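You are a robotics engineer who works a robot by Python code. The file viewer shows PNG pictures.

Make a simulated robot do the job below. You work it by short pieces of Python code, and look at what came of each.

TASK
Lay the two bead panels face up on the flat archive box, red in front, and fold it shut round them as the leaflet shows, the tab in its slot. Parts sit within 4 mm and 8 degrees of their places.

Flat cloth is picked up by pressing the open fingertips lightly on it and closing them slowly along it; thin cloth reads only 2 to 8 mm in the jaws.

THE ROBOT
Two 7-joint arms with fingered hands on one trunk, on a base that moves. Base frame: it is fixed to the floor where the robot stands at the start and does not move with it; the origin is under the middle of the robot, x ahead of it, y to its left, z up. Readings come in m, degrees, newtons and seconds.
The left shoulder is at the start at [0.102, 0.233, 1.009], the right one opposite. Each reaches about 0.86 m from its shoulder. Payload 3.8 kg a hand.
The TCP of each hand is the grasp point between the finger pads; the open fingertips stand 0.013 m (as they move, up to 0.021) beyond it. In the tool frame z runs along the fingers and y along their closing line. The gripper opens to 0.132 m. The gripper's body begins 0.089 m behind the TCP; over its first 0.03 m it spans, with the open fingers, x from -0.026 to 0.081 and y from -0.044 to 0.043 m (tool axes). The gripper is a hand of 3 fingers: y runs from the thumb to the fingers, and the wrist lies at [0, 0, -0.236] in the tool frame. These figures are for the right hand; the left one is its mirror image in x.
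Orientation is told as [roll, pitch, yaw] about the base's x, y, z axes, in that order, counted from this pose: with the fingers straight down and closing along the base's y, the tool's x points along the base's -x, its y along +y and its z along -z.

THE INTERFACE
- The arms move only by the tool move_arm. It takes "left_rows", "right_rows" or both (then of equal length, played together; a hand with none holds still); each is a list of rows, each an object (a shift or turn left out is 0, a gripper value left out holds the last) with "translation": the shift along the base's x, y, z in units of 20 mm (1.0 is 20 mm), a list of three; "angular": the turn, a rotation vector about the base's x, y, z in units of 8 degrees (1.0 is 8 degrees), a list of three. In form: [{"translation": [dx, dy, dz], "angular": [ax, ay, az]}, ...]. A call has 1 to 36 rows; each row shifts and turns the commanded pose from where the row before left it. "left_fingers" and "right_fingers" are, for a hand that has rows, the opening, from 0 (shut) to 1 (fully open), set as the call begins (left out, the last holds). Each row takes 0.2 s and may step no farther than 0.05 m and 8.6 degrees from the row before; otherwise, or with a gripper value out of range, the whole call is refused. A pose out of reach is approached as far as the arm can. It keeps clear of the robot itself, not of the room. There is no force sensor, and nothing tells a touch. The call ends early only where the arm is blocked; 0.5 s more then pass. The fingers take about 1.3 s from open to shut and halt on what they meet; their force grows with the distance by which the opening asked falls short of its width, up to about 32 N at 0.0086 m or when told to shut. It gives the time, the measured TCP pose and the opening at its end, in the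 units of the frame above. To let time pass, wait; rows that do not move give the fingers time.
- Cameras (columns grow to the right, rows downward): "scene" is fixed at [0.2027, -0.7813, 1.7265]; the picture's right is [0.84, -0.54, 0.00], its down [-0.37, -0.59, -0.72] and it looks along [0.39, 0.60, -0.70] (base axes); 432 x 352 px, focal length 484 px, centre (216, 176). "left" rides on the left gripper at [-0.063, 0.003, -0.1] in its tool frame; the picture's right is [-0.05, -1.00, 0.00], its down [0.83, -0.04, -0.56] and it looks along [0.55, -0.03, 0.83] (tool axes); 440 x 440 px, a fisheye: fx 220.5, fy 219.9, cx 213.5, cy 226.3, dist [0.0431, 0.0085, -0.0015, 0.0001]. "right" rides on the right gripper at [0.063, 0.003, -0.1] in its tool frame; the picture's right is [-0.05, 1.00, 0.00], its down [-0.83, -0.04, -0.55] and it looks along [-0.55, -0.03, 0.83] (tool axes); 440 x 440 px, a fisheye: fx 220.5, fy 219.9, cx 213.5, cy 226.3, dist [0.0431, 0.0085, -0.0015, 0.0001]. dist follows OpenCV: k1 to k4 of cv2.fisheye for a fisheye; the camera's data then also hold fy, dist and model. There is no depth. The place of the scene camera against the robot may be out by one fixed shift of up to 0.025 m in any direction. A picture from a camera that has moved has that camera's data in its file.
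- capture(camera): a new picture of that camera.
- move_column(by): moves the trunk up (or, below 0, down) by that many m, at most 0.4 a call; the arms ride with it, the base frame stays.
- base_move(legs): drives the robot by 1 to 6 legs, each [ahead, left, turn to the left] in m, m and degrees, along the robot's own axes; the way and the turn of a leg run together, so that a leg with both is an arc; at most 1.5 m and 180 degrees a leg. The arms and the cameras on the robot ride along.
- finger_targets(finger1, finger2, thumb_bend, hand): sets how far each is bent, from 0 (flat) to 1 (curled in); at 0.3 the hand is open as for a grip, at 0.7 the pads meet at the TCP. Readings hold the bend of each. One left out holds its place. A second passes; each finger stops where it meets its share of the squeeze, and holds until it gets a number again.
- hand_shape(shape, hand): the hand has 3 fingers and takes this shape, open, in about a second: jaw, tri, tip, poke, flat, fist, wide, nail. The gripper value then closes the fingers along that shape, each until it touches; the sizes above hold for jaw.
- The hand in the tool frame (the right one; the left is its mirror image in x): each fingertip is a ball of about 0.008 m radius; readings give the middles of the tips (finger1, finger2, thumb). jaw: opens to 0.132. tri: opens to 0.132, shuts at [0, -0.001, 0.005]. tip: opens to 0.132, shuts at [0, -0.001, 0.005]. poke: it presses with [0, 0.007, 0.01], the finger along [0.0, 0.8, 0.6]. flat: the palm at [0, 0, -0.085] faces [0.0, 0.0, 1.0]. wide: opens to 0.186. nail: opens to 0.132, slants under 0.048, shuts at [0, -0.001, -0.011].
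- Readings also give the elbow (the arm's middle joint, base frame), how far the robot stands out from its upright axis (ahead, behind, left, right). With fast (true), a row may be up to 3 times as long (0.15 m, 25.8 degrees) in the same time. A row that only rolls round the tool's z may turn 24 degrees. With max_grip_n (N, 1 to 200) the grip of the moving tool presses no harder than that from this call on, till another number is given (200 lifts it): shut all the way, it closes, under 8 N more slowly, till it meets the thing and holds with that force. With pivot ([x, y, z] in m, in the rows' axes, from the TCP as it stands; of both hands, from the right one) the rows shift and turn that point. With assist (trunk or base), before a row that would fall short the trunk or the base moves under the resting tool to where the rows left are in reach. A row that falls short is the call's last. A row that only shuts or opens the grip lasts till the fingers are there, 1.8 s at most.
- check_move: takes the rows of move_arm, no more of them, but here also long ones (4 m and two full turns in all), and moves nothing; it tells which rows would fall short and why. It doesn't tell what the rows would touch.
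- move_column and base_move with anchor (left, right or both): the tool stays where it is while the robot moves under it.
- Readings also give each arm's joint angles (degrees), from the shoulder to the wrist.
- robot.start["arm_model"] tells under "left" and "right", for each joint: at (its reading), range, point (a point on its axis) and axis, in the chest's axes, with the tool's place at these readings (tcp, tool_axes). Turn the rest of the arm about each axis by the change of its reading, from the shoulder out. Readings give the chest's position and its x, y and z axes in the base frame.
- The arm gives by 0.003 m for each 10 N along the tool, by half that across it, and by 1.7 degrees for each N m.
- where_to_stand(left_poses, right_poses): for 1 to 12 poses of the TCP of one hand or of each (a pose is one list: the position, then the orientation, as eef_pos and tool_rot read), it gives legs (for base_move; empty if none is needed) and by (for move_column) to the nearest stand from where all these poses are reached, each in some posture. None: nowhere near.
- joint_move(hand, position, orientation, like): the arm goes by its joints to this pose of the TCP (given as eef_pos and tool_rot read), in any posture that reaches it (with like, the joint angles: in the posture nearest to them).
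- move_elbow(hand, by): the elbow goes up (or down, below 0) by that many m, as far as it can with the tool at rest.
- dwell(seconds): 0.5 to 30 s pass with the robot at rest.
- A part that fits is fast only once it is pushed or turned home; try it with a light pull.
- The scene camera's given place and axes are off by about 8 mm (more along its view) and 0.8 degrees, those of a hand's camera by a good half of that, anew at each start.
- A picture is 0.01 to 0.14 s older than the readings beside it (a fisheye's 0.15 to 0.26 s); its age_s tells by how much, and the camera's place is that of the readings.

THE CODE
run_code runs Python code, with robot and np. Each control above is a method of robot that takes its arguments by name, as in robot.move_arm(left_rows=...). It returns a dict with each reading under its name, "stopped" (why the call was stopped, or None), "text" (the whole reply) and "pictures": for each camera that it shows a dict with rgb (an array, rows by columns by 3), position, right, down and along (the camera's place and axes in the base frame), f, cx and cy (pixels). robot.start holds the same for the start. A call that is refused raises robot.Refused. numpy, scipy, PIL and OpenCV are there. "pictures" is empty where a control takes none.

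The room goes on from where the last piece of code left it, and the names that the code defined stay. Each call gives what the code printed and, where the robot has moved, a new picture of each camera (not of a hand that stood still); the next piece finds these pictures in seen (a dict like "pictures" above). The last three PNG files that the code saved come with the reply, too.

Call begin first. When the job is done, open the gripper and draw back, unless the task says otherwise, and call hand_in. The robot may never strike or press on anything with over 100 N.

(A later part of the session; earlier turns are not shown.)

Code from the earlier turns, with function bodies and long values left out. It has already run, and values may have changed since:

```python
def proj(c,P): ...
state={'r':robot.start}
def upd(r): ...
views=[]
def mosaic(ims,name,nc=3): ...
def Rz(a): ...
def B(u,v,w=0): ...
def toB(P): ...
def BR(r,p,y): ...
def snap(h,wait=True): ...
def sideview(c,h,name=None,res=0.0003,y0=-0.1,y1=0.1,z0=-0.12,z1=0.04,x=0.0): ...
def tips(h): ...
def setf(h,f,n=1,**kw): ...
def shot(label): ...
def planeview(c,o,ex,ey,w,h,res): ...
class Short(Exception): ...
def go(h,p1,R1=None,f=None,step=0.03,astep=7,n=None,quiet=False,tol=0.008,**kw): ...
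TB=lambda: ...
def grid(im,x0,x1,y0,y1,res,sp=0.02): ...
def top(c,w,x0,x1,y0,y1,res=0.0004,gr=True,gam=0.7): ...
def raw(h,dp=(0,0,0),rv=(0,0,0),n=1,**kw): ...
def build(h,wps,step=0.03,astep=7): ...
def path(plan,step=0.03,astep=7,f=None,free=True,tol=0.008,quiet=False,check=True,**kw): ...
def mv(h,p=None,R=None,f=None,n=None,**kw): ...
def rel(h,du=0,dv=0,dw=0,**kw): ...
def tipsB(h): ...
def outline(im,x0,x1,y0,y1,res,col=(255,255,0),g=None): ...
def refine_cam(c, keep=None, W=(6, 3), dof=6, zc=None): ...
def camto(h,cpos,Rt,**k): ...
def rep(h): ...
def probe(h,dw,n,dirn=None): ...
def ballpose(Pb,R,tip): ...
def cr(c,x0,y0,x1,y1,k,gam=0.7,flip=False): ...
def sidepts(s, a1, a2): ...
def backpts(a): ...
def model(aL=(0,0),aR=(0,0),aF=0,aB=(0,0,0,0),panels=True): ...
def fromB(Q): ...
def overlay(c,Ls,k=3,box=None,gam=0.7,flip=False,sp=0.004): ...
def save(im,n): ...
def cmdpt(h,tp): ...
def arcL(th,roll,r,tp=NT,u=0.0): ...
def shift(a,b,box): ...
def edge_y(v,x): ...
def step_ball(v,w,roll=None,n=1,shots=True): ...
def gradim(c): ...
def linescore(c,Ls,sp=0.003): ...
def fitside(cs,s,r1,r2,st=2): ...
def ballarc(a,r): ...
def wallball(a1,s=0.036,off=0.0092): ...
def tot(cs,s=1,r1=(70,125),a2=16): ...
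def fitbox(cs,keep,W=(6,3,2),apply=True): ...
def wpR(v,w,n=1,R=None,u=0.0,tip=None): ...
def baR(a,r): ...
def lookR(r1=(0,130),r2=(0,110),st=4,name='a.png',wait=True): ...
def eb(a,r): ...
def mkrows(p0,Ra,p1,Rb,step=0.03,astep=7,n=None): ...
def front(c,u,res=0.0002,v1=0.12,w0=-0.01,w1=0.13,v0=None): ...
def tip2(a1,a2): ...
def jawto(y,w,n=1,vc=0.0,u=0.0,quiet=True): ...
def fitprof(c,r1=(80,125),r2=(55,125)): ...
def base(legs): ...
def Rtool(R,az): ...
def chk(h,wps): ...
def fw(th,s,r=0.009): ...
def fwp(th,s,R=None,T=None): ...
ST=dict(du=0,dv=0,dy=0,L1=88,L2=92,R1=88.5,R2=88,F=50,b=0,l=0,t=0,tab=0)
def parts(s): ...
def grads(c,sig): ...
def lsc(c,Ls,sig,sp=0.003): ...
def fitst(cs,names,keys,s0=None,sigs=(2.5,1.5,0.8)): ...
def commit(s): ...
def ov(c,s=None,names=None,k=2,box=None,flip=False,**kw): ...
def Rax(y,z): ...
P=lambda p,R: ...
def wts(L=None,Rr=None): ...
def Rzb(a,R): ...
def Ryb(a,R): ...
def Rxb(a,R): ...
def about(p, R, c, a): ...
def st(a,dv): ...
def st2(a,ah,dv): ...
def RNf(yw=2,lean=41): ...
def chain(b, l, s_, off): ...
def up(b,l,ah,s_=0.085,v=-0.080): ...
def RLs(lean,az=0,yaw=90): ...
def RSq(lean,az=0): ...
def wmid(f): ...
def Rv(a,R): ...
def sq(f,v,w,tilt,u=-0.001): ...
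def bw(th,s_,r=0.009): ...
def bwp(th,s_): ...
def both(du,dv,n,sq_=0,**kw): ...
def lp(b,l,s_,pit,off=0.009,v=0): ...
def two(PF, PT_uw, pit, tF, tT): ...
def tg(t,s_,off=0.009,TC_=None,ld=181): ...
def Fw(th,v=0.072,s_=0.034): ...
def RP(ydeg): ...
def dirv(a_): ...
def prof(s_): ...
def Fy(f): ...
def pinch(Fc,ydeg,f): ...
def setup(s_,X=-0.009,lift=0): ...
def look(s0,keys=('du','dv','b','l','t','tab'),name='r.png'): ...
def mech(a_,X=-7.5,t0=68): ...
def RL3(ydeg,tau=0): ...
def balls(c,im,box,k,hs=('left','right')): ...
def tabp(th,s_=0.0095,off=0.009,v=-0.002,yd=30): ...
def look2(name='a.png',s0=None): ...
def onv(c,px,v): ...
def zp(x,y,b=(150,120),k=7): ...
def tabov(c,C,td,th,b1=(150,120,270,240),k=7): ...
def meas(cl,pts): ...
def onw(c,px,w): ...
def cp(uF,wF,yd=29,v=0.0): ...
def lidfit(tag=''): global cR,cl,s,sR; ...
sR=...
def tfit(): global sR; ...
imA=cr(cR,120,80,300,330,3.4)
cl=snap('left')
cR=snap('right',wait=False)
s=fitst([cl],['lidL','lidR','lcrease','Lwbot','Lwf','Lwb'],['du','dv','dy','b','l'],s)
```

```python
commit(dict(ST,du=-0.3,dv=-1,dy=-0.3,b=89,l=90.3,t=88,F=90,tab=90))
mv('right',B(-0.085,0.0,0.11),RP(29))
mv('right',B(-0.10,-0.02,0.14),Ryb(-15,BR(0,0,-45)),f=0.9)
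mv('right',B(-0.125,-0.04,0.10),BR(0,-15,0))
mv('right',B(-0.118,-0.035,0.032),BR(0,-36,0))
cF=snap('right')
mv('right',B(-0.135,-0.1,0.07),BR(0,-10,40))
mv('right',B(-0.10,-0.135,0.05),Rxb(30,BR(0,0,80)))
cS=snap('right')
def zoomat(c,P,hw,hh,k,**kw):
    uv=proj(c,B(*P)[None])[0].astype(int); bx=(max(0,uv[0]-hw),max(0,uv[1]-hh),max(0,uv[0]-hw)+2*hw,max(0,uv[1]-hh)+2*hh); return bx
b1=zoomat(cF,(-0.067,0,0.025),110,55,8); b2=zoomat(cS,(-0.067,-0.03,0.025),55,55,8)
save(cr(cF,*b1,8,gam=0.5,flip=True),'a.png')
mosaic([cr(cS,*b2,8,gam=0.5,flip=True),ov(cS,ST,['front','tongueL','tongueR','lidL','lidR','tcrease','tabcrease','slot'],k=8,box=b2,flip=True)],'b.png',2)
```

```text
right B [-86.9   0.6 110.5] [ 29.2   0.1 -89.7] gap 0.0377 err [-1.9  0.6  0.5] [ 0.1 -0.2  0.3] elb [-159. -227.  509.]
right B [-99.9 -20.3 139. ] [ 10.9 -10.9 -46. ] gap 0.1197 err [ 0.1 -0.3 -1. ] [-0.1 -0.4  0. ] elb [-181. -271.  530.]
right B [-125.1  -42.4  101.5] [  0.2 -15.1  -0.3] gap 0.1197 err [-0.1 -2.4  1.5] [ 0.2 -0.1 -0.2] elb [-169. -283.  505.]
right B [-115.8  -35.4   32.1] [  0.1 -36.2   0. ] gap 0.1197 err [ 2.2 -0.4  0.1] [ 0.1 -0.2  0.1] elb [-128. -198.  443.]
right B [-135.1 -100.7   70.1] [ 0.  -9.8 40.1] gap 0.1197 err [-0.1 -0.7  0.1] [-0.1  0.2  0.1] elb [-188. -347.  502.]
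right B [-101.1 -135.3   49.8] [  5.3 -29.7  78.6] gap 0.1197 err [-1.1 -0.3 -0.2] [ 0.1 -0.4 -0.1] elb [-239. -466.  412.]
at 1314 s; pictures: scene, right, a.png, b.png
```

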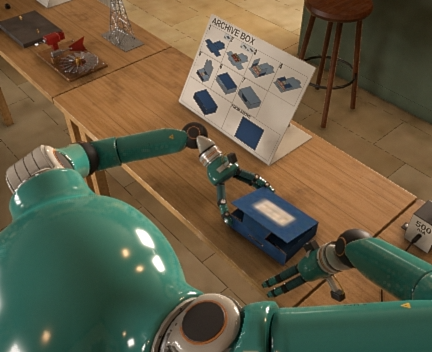

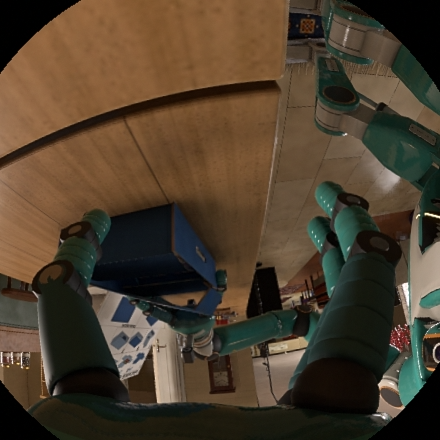

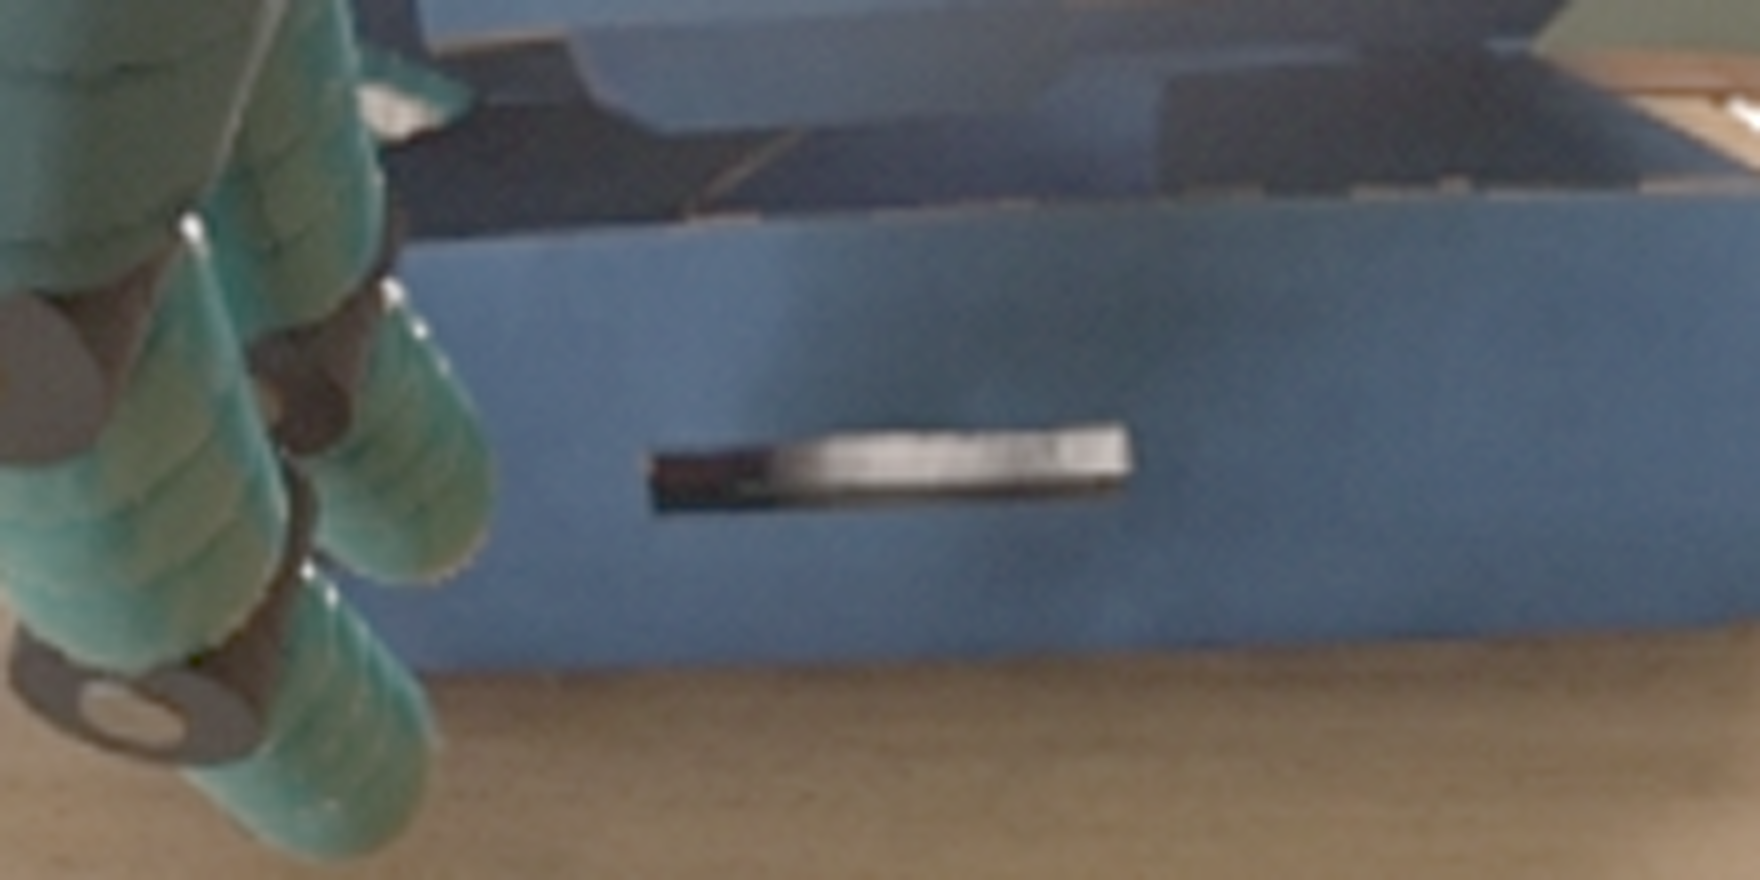

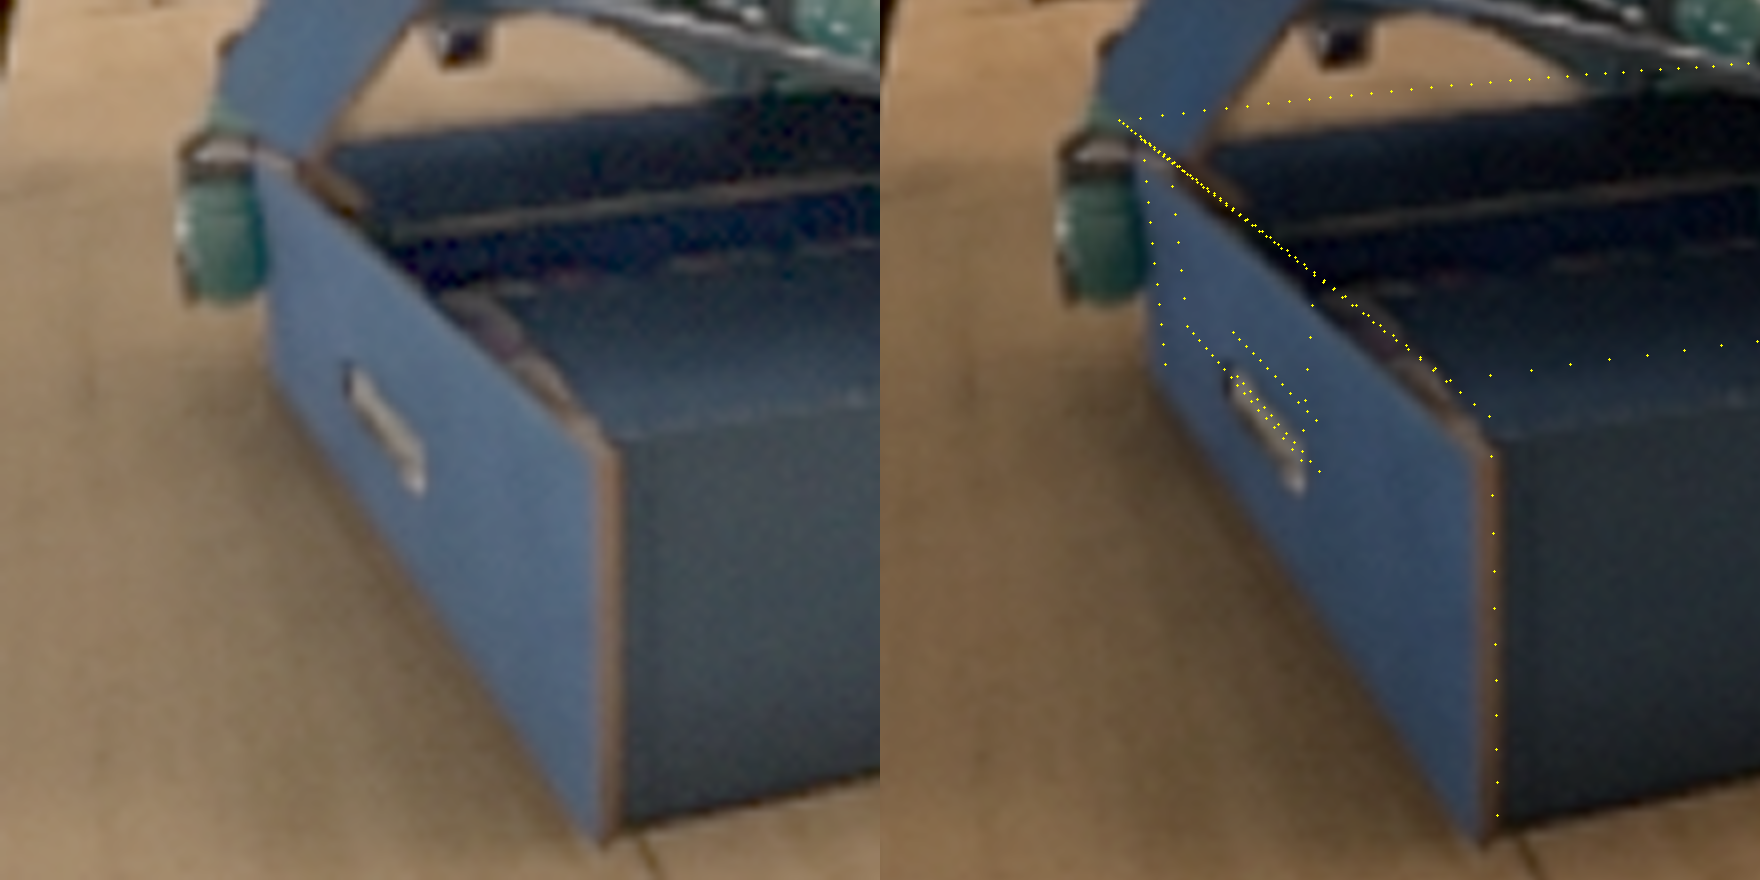

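```python
print([k for k in state['r'] if 'time' in k or k=='t'])
for i in range(len(views)-85,len(views)):
    c=views[i]; r=c['read']; h=c['hand']
    print(i,h[0],r.get('time'),(toB(r[h+'_eef_pos'])*1000).round(),np.round(r[h+'_tool_rot']))
b2=zoomat(cS,(-0.067,-0.03,0.05),60,60,7)
save(cr(cS,*b2,8,gam=0.5,flip=True),'b.png')
```

```text
['t']
309 r None [-89.  40.  48.] [-25. -31.  19.]
310 l None [-7.  5. 61.] [ 0. -3.  5.]
311 r None [-82.  35.  32.] [  3. -34.  13.]
312 r None [-88.  38.  35.] [ -4. -32.   9.]
313 r None [-105.   39.   33.] [-12. -32.  10.]
314 r None [-103. -126.   51.] [  5. -30.  89.]
315 r None [-104. -126.   50.] [  6. -30.  89.]
316 l None [-6.  4. 96.] [ 0. -3.  5.]
317 r None [-95.  10.  34.] [ -4. -32.  17.]
318 r None [-80.   9.  34.] [ -3. -33.  17.]
319 l None [80.  4. 37.] [-0.  4.  6.]
320 r None [-117.   10.   74.] [ -3. -33.  17.]
321 l None [110.   1.  31.] [0. 4. 6.]
322 l None [-35. 130.  64.] [  0. -78. -79.]
323 r None [-68.   8. 160.] [ 24.   0. -79.]
324 l None [-35. 130.  64.] [  0. -78. -79.]
325 r None [-62.   9.  94.] [ 33.   0. -79.]
326 l None [-35. 130.  64.] [  0. -78. -79.]
327 r None [-61.   7.  96.] [ 37.   0. -79.]
328 l None [-35. 130.  63.] [ -0. -78. -79.]
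329 r None [-55.   8.  96.] [ 41.   0. -79.]
330 l None [-35. 130.  64.] [  0. -78. -79.]
331 r None [-52.   7.  93.] [ 51.   0. -79.]
332 l None [-35. 130.  64.] [ -0. -78. -79.]
333 r None [-58.   8.  99.] [ 36.  -0. -79.]
334 l None [-35. 130.  64.] [ -0. -78. -79.]
335 r None [-74.  -0. 170.] [ 24.   0. -79.]
336 l None [-34. 177. 149.] [  90.   32. -169.]
337 r None [-74.  -0. 170.] [ 24.   0. -79.]
338 l None [-37. 119. 117.] [  90.   31. -169.]
339 r None [-74.  -0. 170.] [ 24.   0. -79.]
340 l None [-38.  43. 115.] [  90.   30. -169.]
341 r None [-74.  -0. 170.] [ 24.   0. -79.]
342 l None [-38.  39. 114.] [  90.   30. -169.]
343 r None [-74.  -1. 170.] [ 24.   0. -79.]
344 l None [-38.  39. 114.] [  90.   30. -169.]
345 r None [-31.   6. 141.] [ 30.  -0. -79.]
346 l None [-38.  39. 114.] [  90.   30. -169.]
347 r None [-28.   4. 126.] [ 30.  -0. -79.]
348 l None [-38.  39. 115.] [  90.   30. -169.]
349 r None [-20.   4. 117.] [ 30.  -0. -79.]
350 l None [-38.  39. 115.] [  90.   30. -169.]
351 r None [-12.   3. 119.] [ 30.   0. -79.]
352 l None [-39.  39. 115.] [  90.   30. -169.]
353 r None [-16.   5. 128.] [ 44.   0. -79.]
354 l None [-39.  39. 115.] [  90.   30. -169.]
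355 r None [-32.   4. 120.] [ 35.   0. -79.]
356 l None [-38.  82. 115.] [  90.   30. -168.]
357 r None [-75.  -2. 159.] [ 24.   0. -79.]
358 l None [  5. 134.  66.] [  0. -62. -79.]
359 r None [-75.  -2. 159.] [ 24.   0. -79.]
360 l None [ 4. 79. 28.] [  0. -62. -79.]
361 r None [-75.  -2. 159.] [ 24.   0. -79.]
362 l None [ 4. 79. 28.] [  0. -62. -79.]
363 r None [-75.  -2. 159.] [ 24.   0. -79.]
364 l None [ 4. 79. 28.] [  0. -62. -79.]
365 l None [ 4. 79. 28.] [  0. -62. -79.]
366 r None [-75.  -2. 159.] [ 24.   0. -79.]
367 l None [ 4. 79. 28.] [  0. -62. -79.]
368 r None [-75.  -2. 159.] [ 24.   0. -79.]
369 l None [ 5. 79. 28.] [  1. -62. -80.]
370 r None [-75.  -2. 159.] [ 24.   0. -79.]
371 r None [-127.  -51.   40.] [  0. -33.  36.]
372 l None [ 4. 78. 28.] [  1. -62. -80.]
373 r None [-71.   1.  66.] [ 29.  -0. -77.]
374 l None [ 4. 78. 28.] [  1. -62. -80.]
375 r None [-71.   0.  54.] [ 29.   0. -77.]
376 l None [ 2. 79. 27.] [  1. -62. -80.]
377 r None [-64.   1.  51.] [ 29.   0. -77.]
378 l None [ 2. 79. 27.] [  1. -62. -80.]
379 r None [-60.   0.  51.] [ 29.   0. -77.]
380 l None [ 2. 79. 27.] [  1. -62. -80.]
381 r None [-58.   1.  49.] [ 29.   0. -77.]
382 l None [ 2. 79. 27.] [  1. -62. -80.]
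383 r None [-55.   1.  49.] [ 29.   0. -77.]
384 l None [ 5. 80. 29.] [  1. -62. -79.]
385 r None [-53.   1.  48.] [ 29.   0. -77.]
386 l None [ 5. 79. 29.] [  1. -62. -79.]
387 r None [-53.   1.  48.] [ 29.   0. -77.]
388 l None [ 4. 79. 29.] [  1. -62. -79.]
389 r None [-68.   1.  50.] [ 29.   0. -77.]
390 l None [ 4. 80. 29.] [  1. -62. -80.]
391 r None [-75.  -1.  67.] [ 29.   0. -77.]
392 r None [-117.  -37.   31.] [  0. -36.  13.]
393 r None [-101. -135.   50.] [  5. -30.  92.]
at 1314 s; pictures: b.png
```

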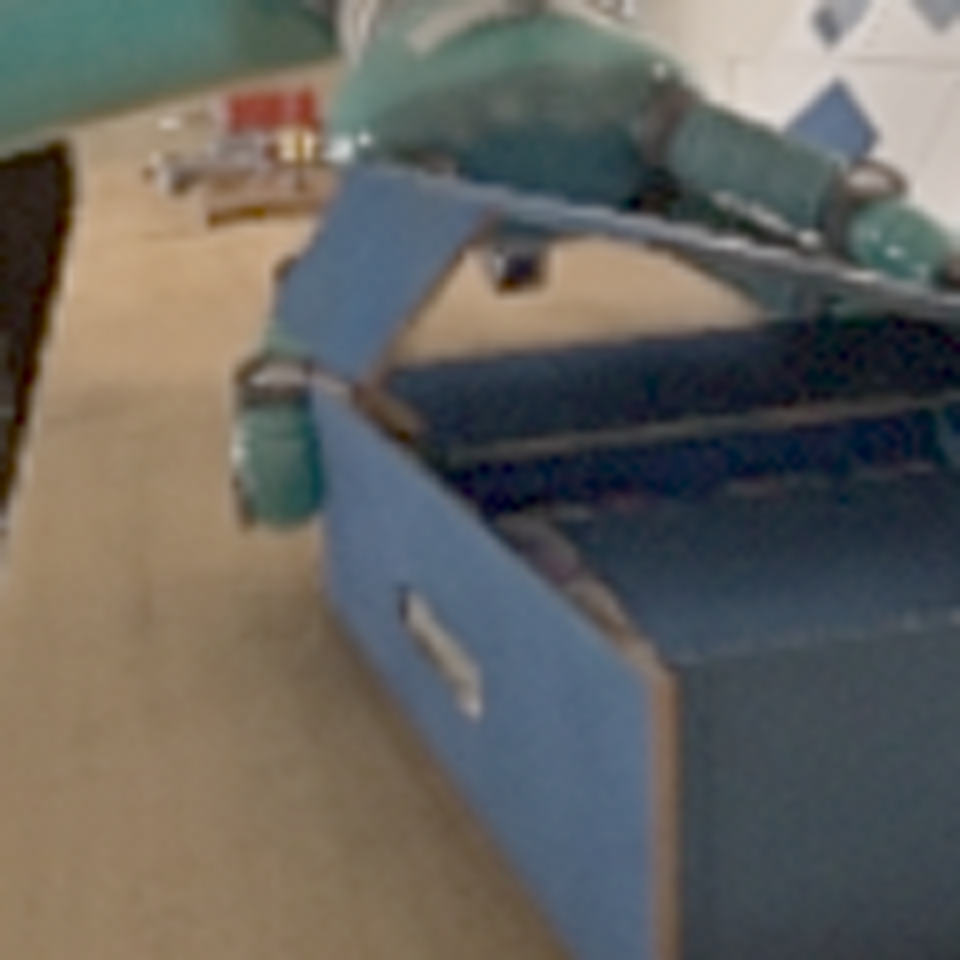

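```python
mosaic([cr(views[i],90,160,290,290,4.4,gam=0.5,flip=True) for i in (311,312,313,317,318,392)],'a.png',2)
mosaic([cr(views[i],150,190,250,300,8,gam=0.5,flip=True) for i in (314,315)],'b.png',2)
print([views[i]['read'].get('t') for i in range(309,322)])
```

```text
[1060.4, 1064.2, 1064.2, 1081.3, 1083.4, 1089.6, 1093.6, 1093.6, 1102.8, 1107.6, 1107.6, 1111.3, 1111.3]
at 1314 s; pictures: a.png, b.png
```

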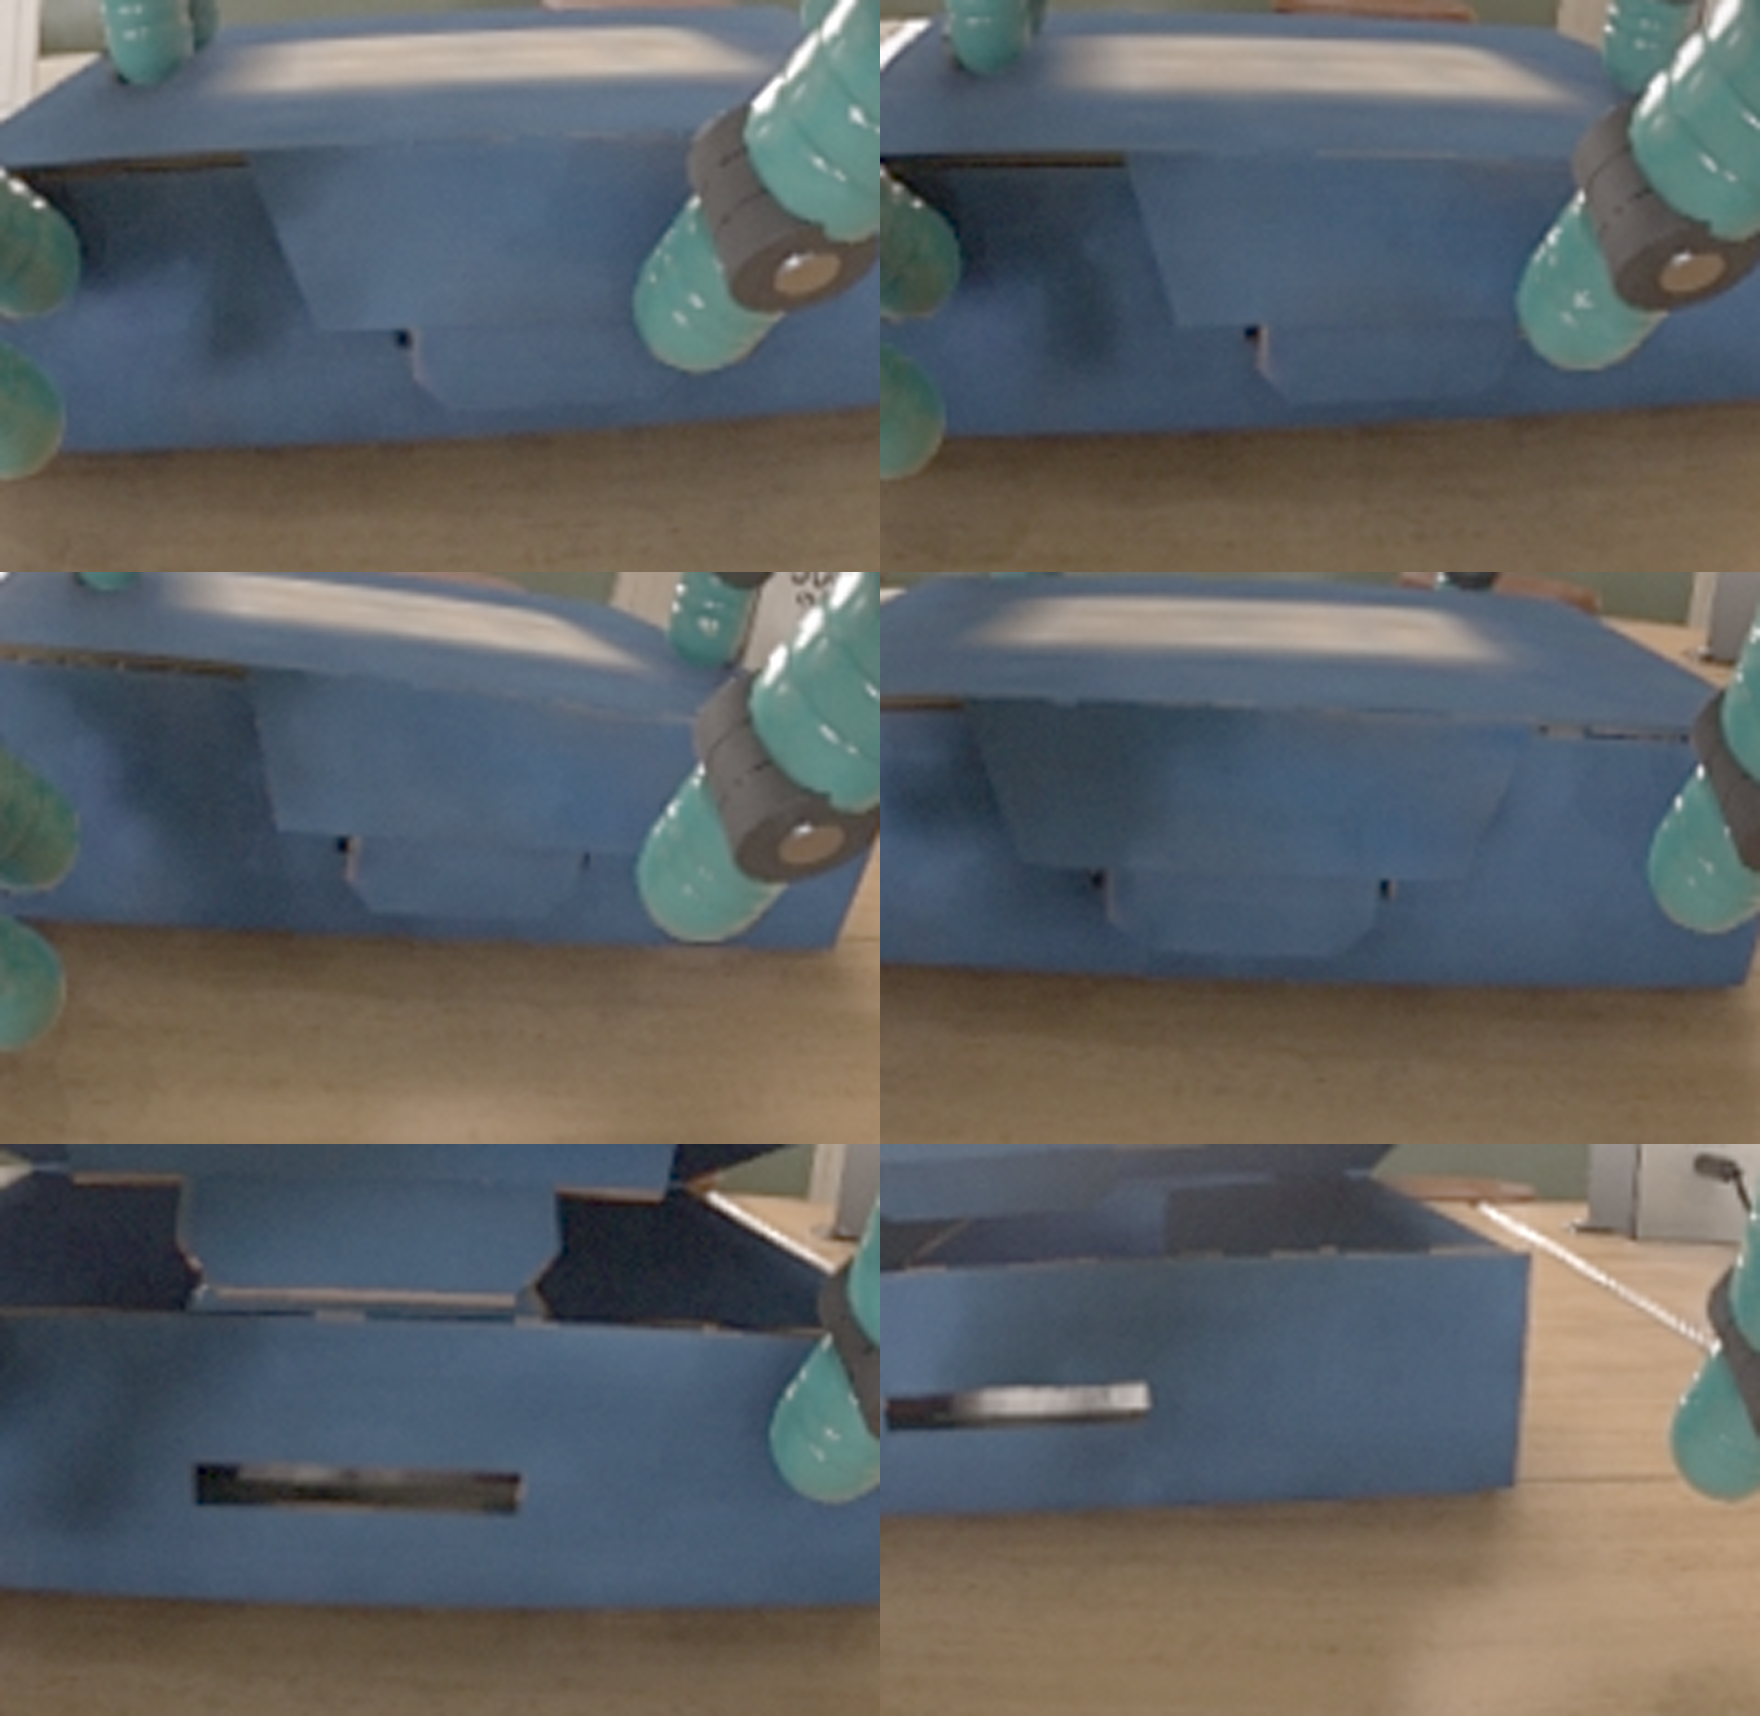

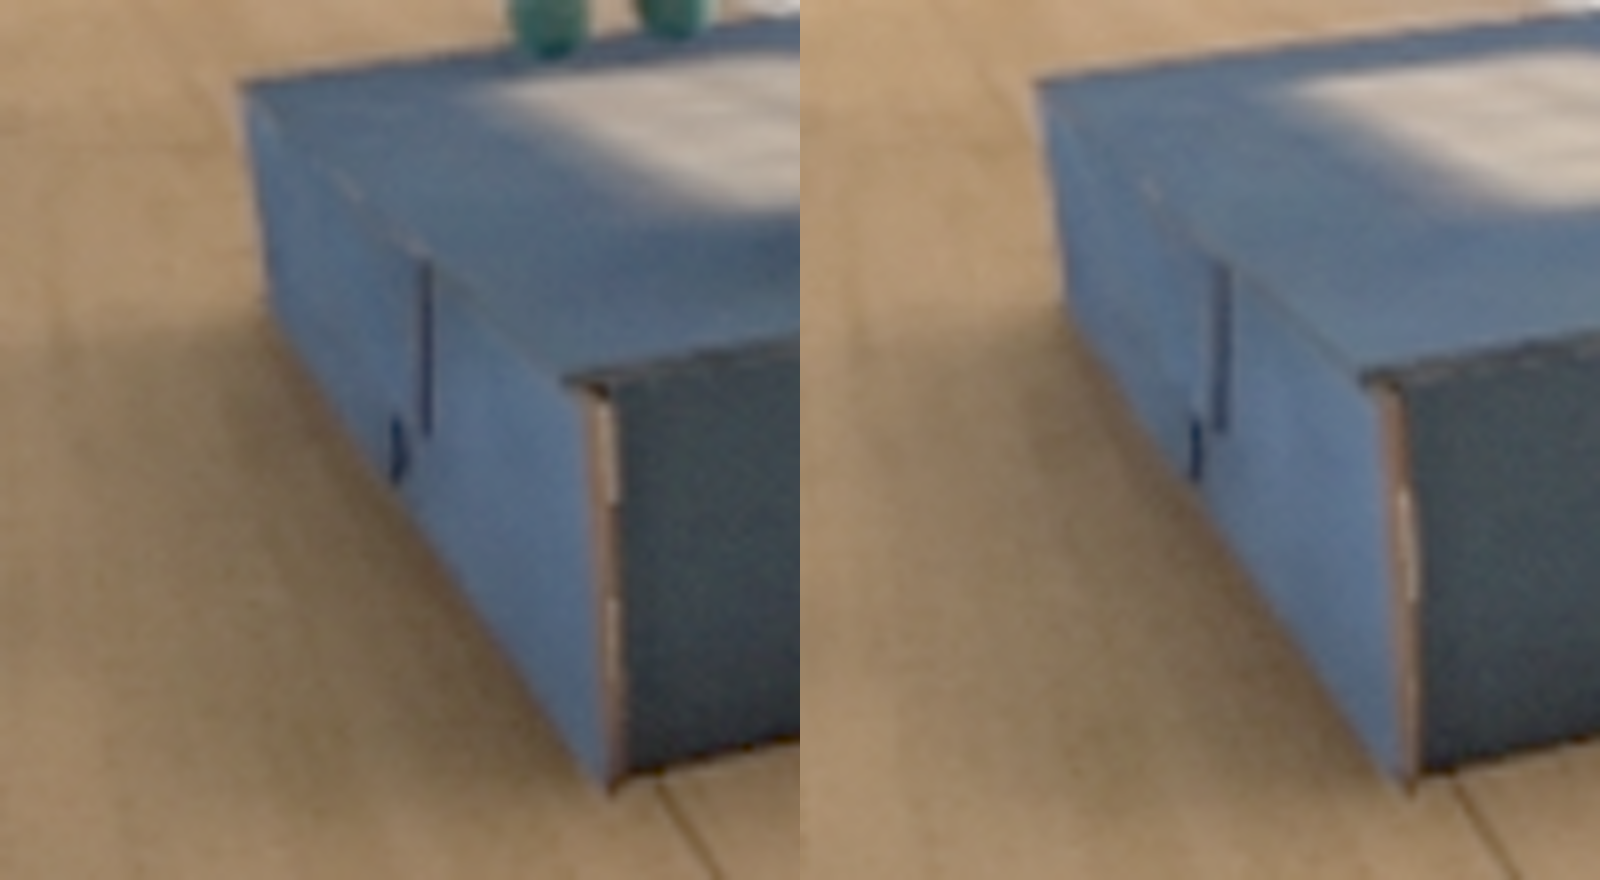

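```python
sS=fitst([cS],['front','fbot','slot','tongueL','tongueR','tcrease','tabcrease','Rwf','Rwbot'],['du','dv','dy','l','t','F'],dict(ST,l=76,t=67))
b2=zoomat(cS,(-0.067,-0.03,0.05),60,60,7)
save(ov(cS,sS,['front','slot','tongueL','tongueR','tcrease','tabcrease','tab','lidR'],k=7,box=b2,flip=True),'b.png')
mv('right',B(-0.135,-0.1,0.08),BR(0,-10,40))
mv('right',B(-0.125,-0.04,0.11),BR(0,-15,0),f=0.28)
mv('right',B(-0.10,-0.02,0.14),Ryb(-15,BR(0,0,-45)))
mv('right',B(-0.075,0.0,0.115),RP(29))
upd(robot.dwell(seconds=0.5))
tr=tips('right'); print((tr*1000).round(1))
path({'right':[cp(-0.046,0.097)+(3,)]})
path({'right':[cp(-0.046,0.085)+(3,),cp(-0.047,0.074)+(3,),cp(-0.047,0.063)+(4,)]},free=False)
s=dict(ST); lidfit()
mosaic([ov(cl,s,['lidL','lidR','lcrease','Lwbot','Lwf','Lwb','front'],k=3,box=(80,40,380,280)),cr(cR,100,20,400,260,3)],'a.png',2)
```

```text
{'du': -3.5, 'dv': -4.6, 'dy': -0.3, 'l': 74.6, 't': 70.6, 'F': 89.4}
right B [-135.2  -99.7   80.7] [  0.  -10.1  39.7] gap 0.1197 err [-0.2  0.3  0.7] [ 0.1 -0.1 -0.3] elb [-189. -371.  482.]
right B [-124.6  -39.8  109.2] [  0.1 -14.9   0. ] gap 0.0393 err [ 0.4  0.2 -0.8] [0.1 0.1 0. ] elb [-167. -288.  507.]
right B [-100.1  -19.4  138.8] [ 10.9 -10.5 -46. ] gap 0.0368 err [-0.1  0.6 -1.2] [ 0.1 -0.1  0. ] elb [-175. -280.  518.]
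right B [-74.2   0.3 115.1] [ 29.   -0.1 -90.1] gap 0.0368 err [0.8 0.3 0.1] [-0.1  0.  -0.1] elb [-159. -234.  509.]
[[ 11.4  26.    5.1]
 [-12.   27.3   4.9]
 [  0.2 -27.8   4.5]]
right B [-70.2   1.   89. ] [ 29.   -0.2 -90.1] gap 0.0368 err [0.8 1.  0.5] [-0.2  0.  -0.1] elb [-153. -222.  487.]
right B [-71.4  -1.8  54. ] [ 29.   -0.2 -90.1] gap 0.0367 err [ 0.5 -1.7 -0.5] [-0.2  0.  -0.1] elb [-138. -213.  466.]
[[-46.4, 9.4, 62.3], [-45.4, -14.0, 63.2], [-93.7, -1.8, 36.8]] [[11.4, 26.0, 5.1], [-12.0, 27.3, 4.9], [0.2, -27.8, 4.5]]
{'du': -1.8, 'dv': 1.4, 'dy': -0.3, 'b': 89.6, 'l': 87.4}
kin ld 177.11 fit ld 176.94 crease [-70.8  55.4]
at 1325 s; pictures: scene, right, b.png, a.png
```

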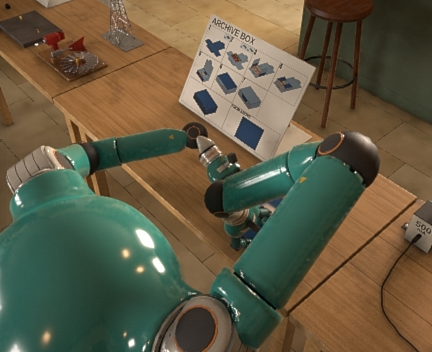

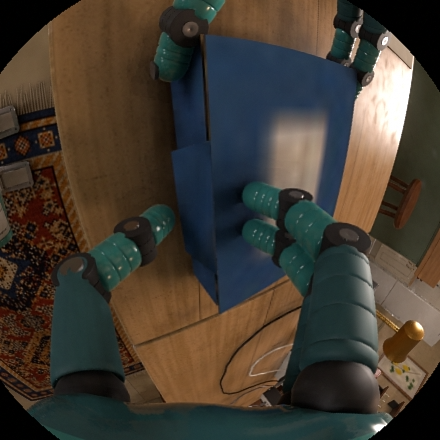

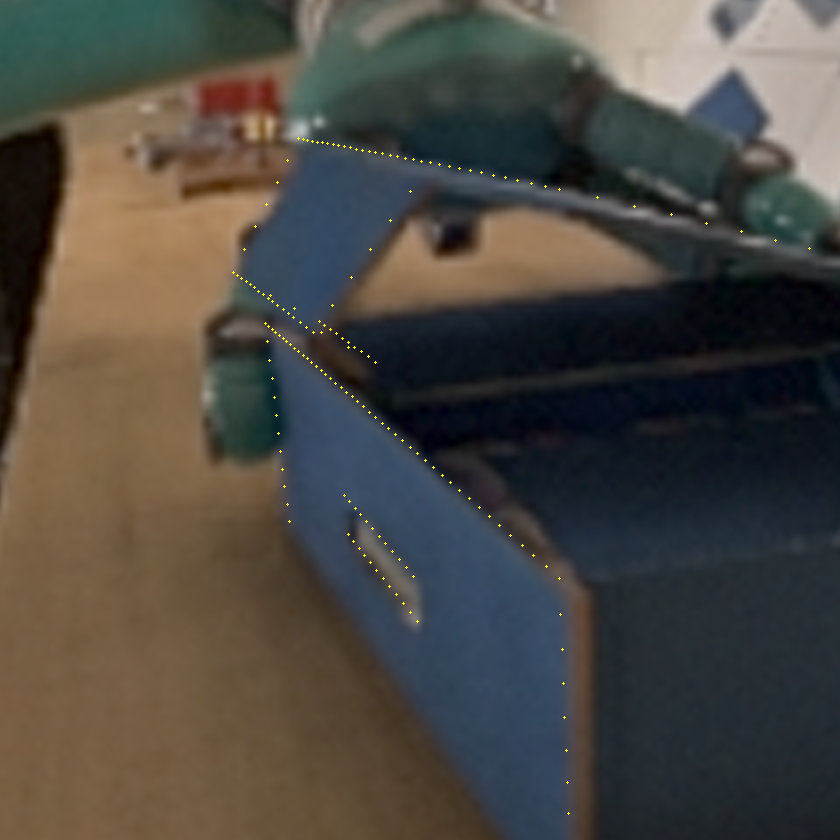

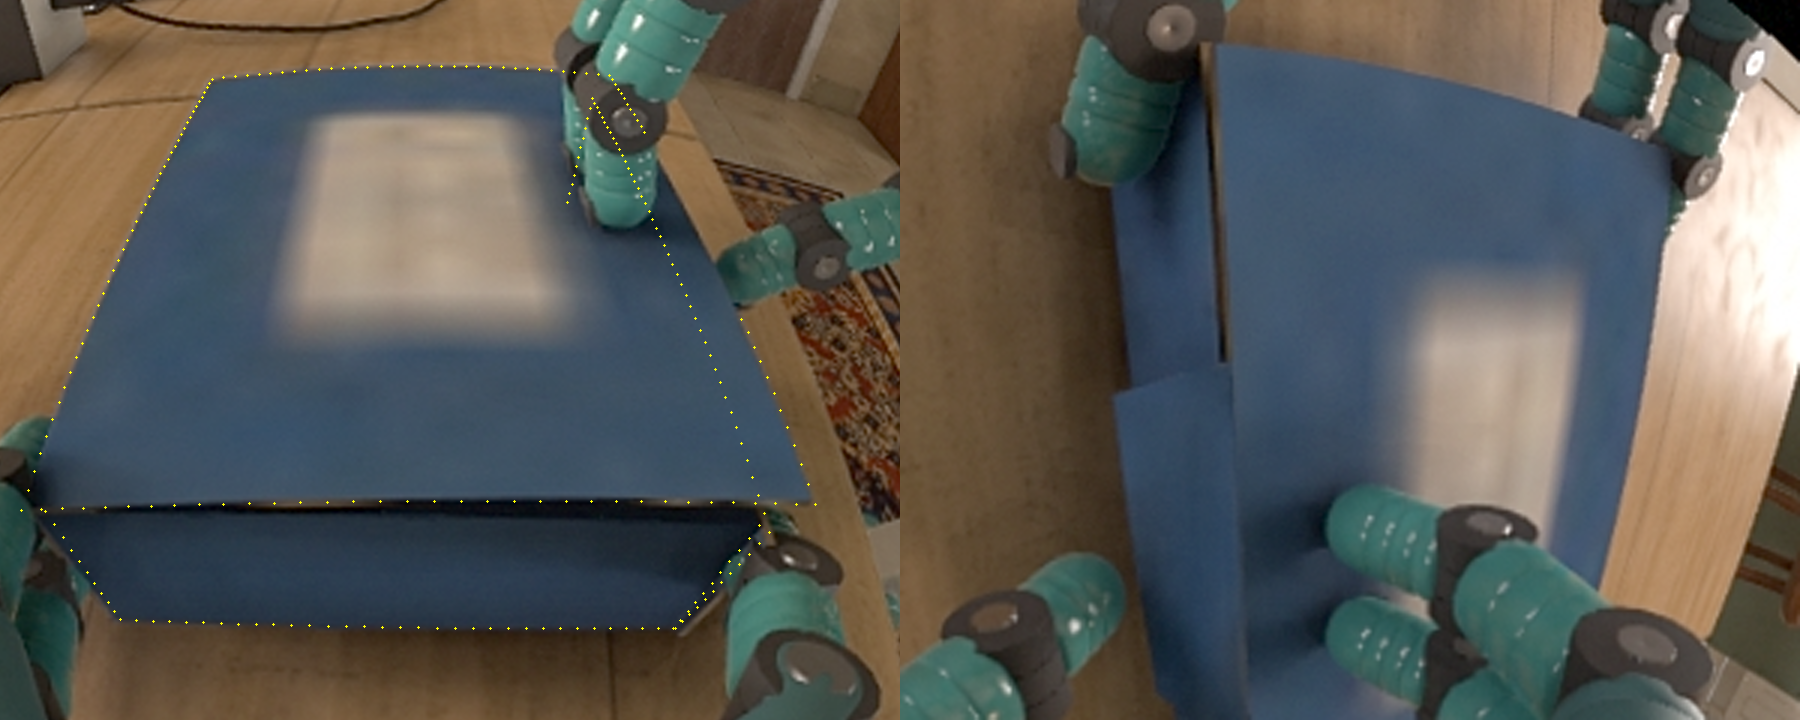

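```python
path({'right':[cp(-0.046,0.060)+(2,),cp(-0.040,0.060)+(3,)]},free=False)
path({'right':[cp(-0.0358,0.0595)+(4,),cp(-0.0345,0.0578)+(2,)]},free=False)
sR=dict(ST,t=73); lidfit(); tfit(); imA=cr(cR,120,40,300,330,3)
setf('left',0.725,n=3); upd(robot.dwell(seconds=1))
rep('left'); print((tipsB('left')*1000).round(1).tolist(),state['r']['left_bend'])
lidfit(); tfit()
mosaic([imA,cr(cR,120,40,300,330,3)],'a.png',2)
```

```text
right B [-64.6  -0.1  52.1] [ 29.   -0.2 -90.1] gap 0.0367 err [ 0.4 -0.   0.6] [-0.2  0.  -0.1] elb [-139. -215.  461.]
right B [-59.4   0.3  48.4] [ 29.   -0.2 -90.1] gap 0.0384 err [ 0.1  0.4 -0.9] [-0.2  0.  -0.1] elb [-139. -213.  458.]
[[-34.1, 11.7, 56.6], [-33.1, -11.7, 57.5], [-81.5, 0.5, 31.1]] [[11.4, 26.0, 5.1], [-12.0, 27.3, 4.9], [0.2, -27.8, 4.5]]
{'du': -2.5, 'dv': 0.9, 'dy': -0.0, 'b': 88.6, 'l': 90.8}
kin ld 180.03 fit ld 179.4 crease [-70.8  49.6]
{'du': -1.6, 'dv': 1.5, 'dy': -0.5, 'b': 87.8, 'l': 90.5, 't': 77.0}
tongue dir 255.2 [[-69.2, 52.4], [-75.9, 26.8], [-62.4, 23.3]]
left B [ 3.7 79.7 28.5] [  0.2 -62.1 -92.1] gap 0.1307 err [-0.1  1.3  0.6] [-0.1 -0.1 -0. ] elb [-242.  449.  116.]
[[79.6, 67.5, 36.9], [75.5, 78.5, 16.0], [-76.7, 80.3, 27.6]] [0.28, 0.31, 0.3]
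[[-33.9, 11.4, 57.5], [-32.9, -12.4, 58.1], [-80.5, -0.6, 32.4]] [[11.8, 26.1, 4.9], [-12.0, 27.3, 4.9], [-0.1, -26.8, 4.4]]
{'du': -1.4, 'dv': 0.7, 'dy': -0.0, 'b': 89.7, 'l': 90.6}
kin ld 179.59 fit ld 180.33 crease [-70.7  47.4]
{'du': -1.2, 'dv': 3.1, 'dy': -0.2, 'b': 87.0, 'l': 92.2, 't': 77.4}
tongue dir 256.6 [[-68.2, 50.0], [-74.3, 24.4], [-60.7, 21.1]]
at 1332 s; pictures: scene, right, a.png
```

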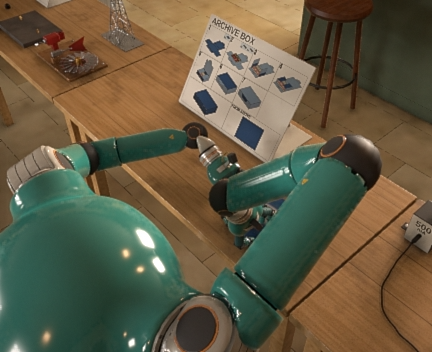

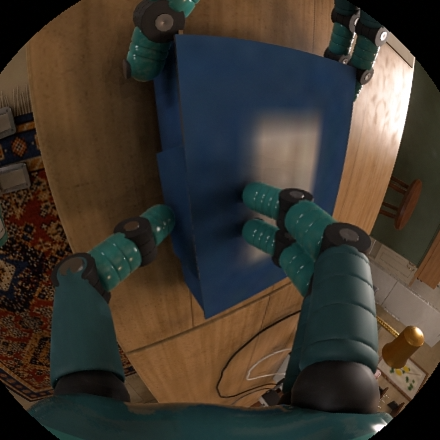

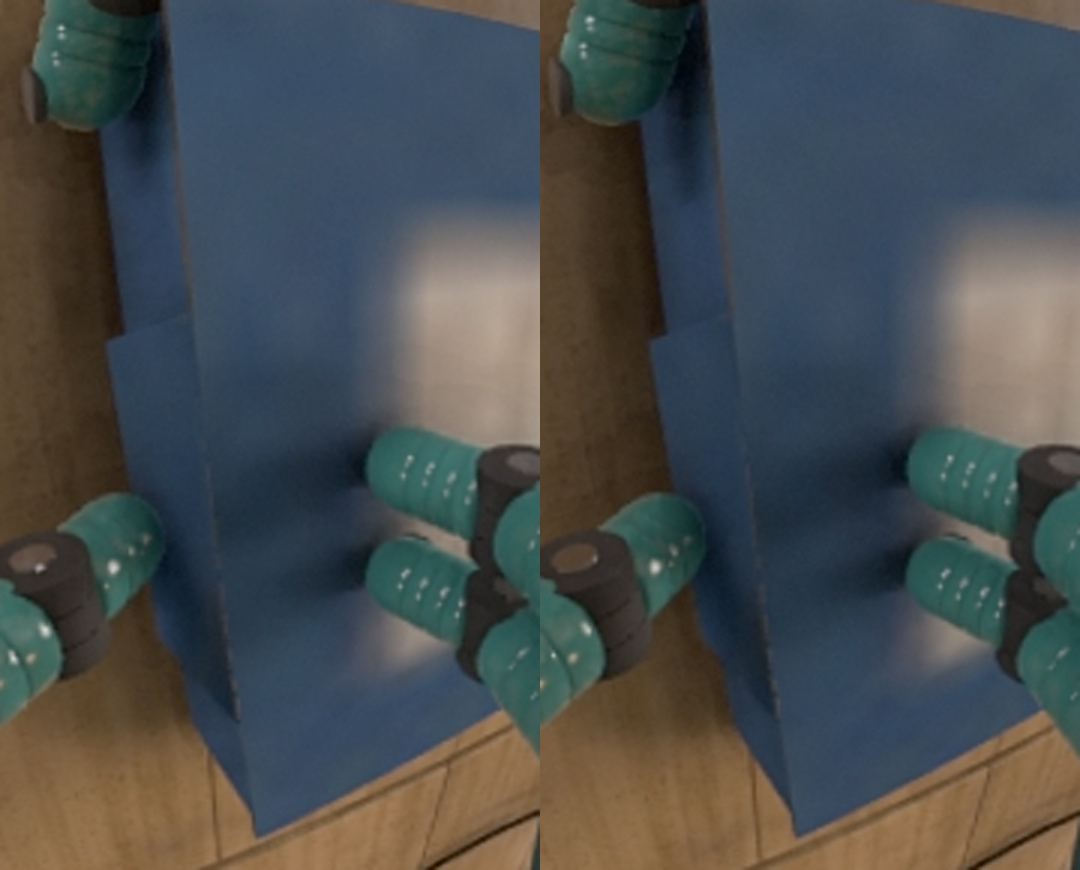

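```python
path({'right':[cp(-0.0315,0.0572)+(3,)]},free=False)
lidfit(); imA=cr(cR,120,40,300,330,3)
path({'right':[cp(-0.0285,0.0564)+(3,)]},free=False)
lidfit(); imB=cr(cR,120,40,300,330,3); rep('left')
mosaic([imA,imB,cr(views[385],120,40,300,330,3)],'a.png',3)
```

```text
right B [-56.8  -1.2  47.9] [ 28.9  -0.2 -90.1] gap 0.0374 err [-0.4 -1.1 -0.8] [-0.2  0.1 -0.1] elb [-137. -216.  457.]
[[-30.5, 11.1, 56.5], [-30.7, -13.1, 56.8], [-79.3, -1.9, 30.7]] [[12.2, 27.3, 5.2], [-12.0, 27.3, 4.9], [-0.7, -27.9, 4.2]]
{'du': -1.1, 'dv': 0.7, 'dy': 0.2, 'b': 89.8, 'l': 91.0}
kin ld 180.25 fit ld 180.75 crease [-70.4  46.4]
right B [-54.1  -0.4  48. ] [ 28.9  -0.1 -89.9] gap 0.0379 err [-0.6 -0.3  0.1] [-0.1  0.1  0.1] elb [-138. -215.  455.]
[[-29.0, 11.8, 55.8], [-27.7, -12.3, 56.9], [-76.4, -1.2, 30.8]] [[12.1, 25.7, 5.2], [-12.0, 27.3, 4.9], [-0.7, -27.9, 4.2]]
{'du': -0.3, 'dv': 0.3, 'dy': 0.6, 'b': 91.2, 'l': 89.7}
kin ld 180.43 fit ld 180.9 crease [-70.8  46.1]
left B [ 3.6 78.7 28.2] [ -0.1 -62.  -91.9] gap 0.131 err [-0.2  0.3  0.3] [ 0.   0.  -0.1] elb [-241.  452.  116.]
at 1335 s; pictures: scene, right, a.png
```

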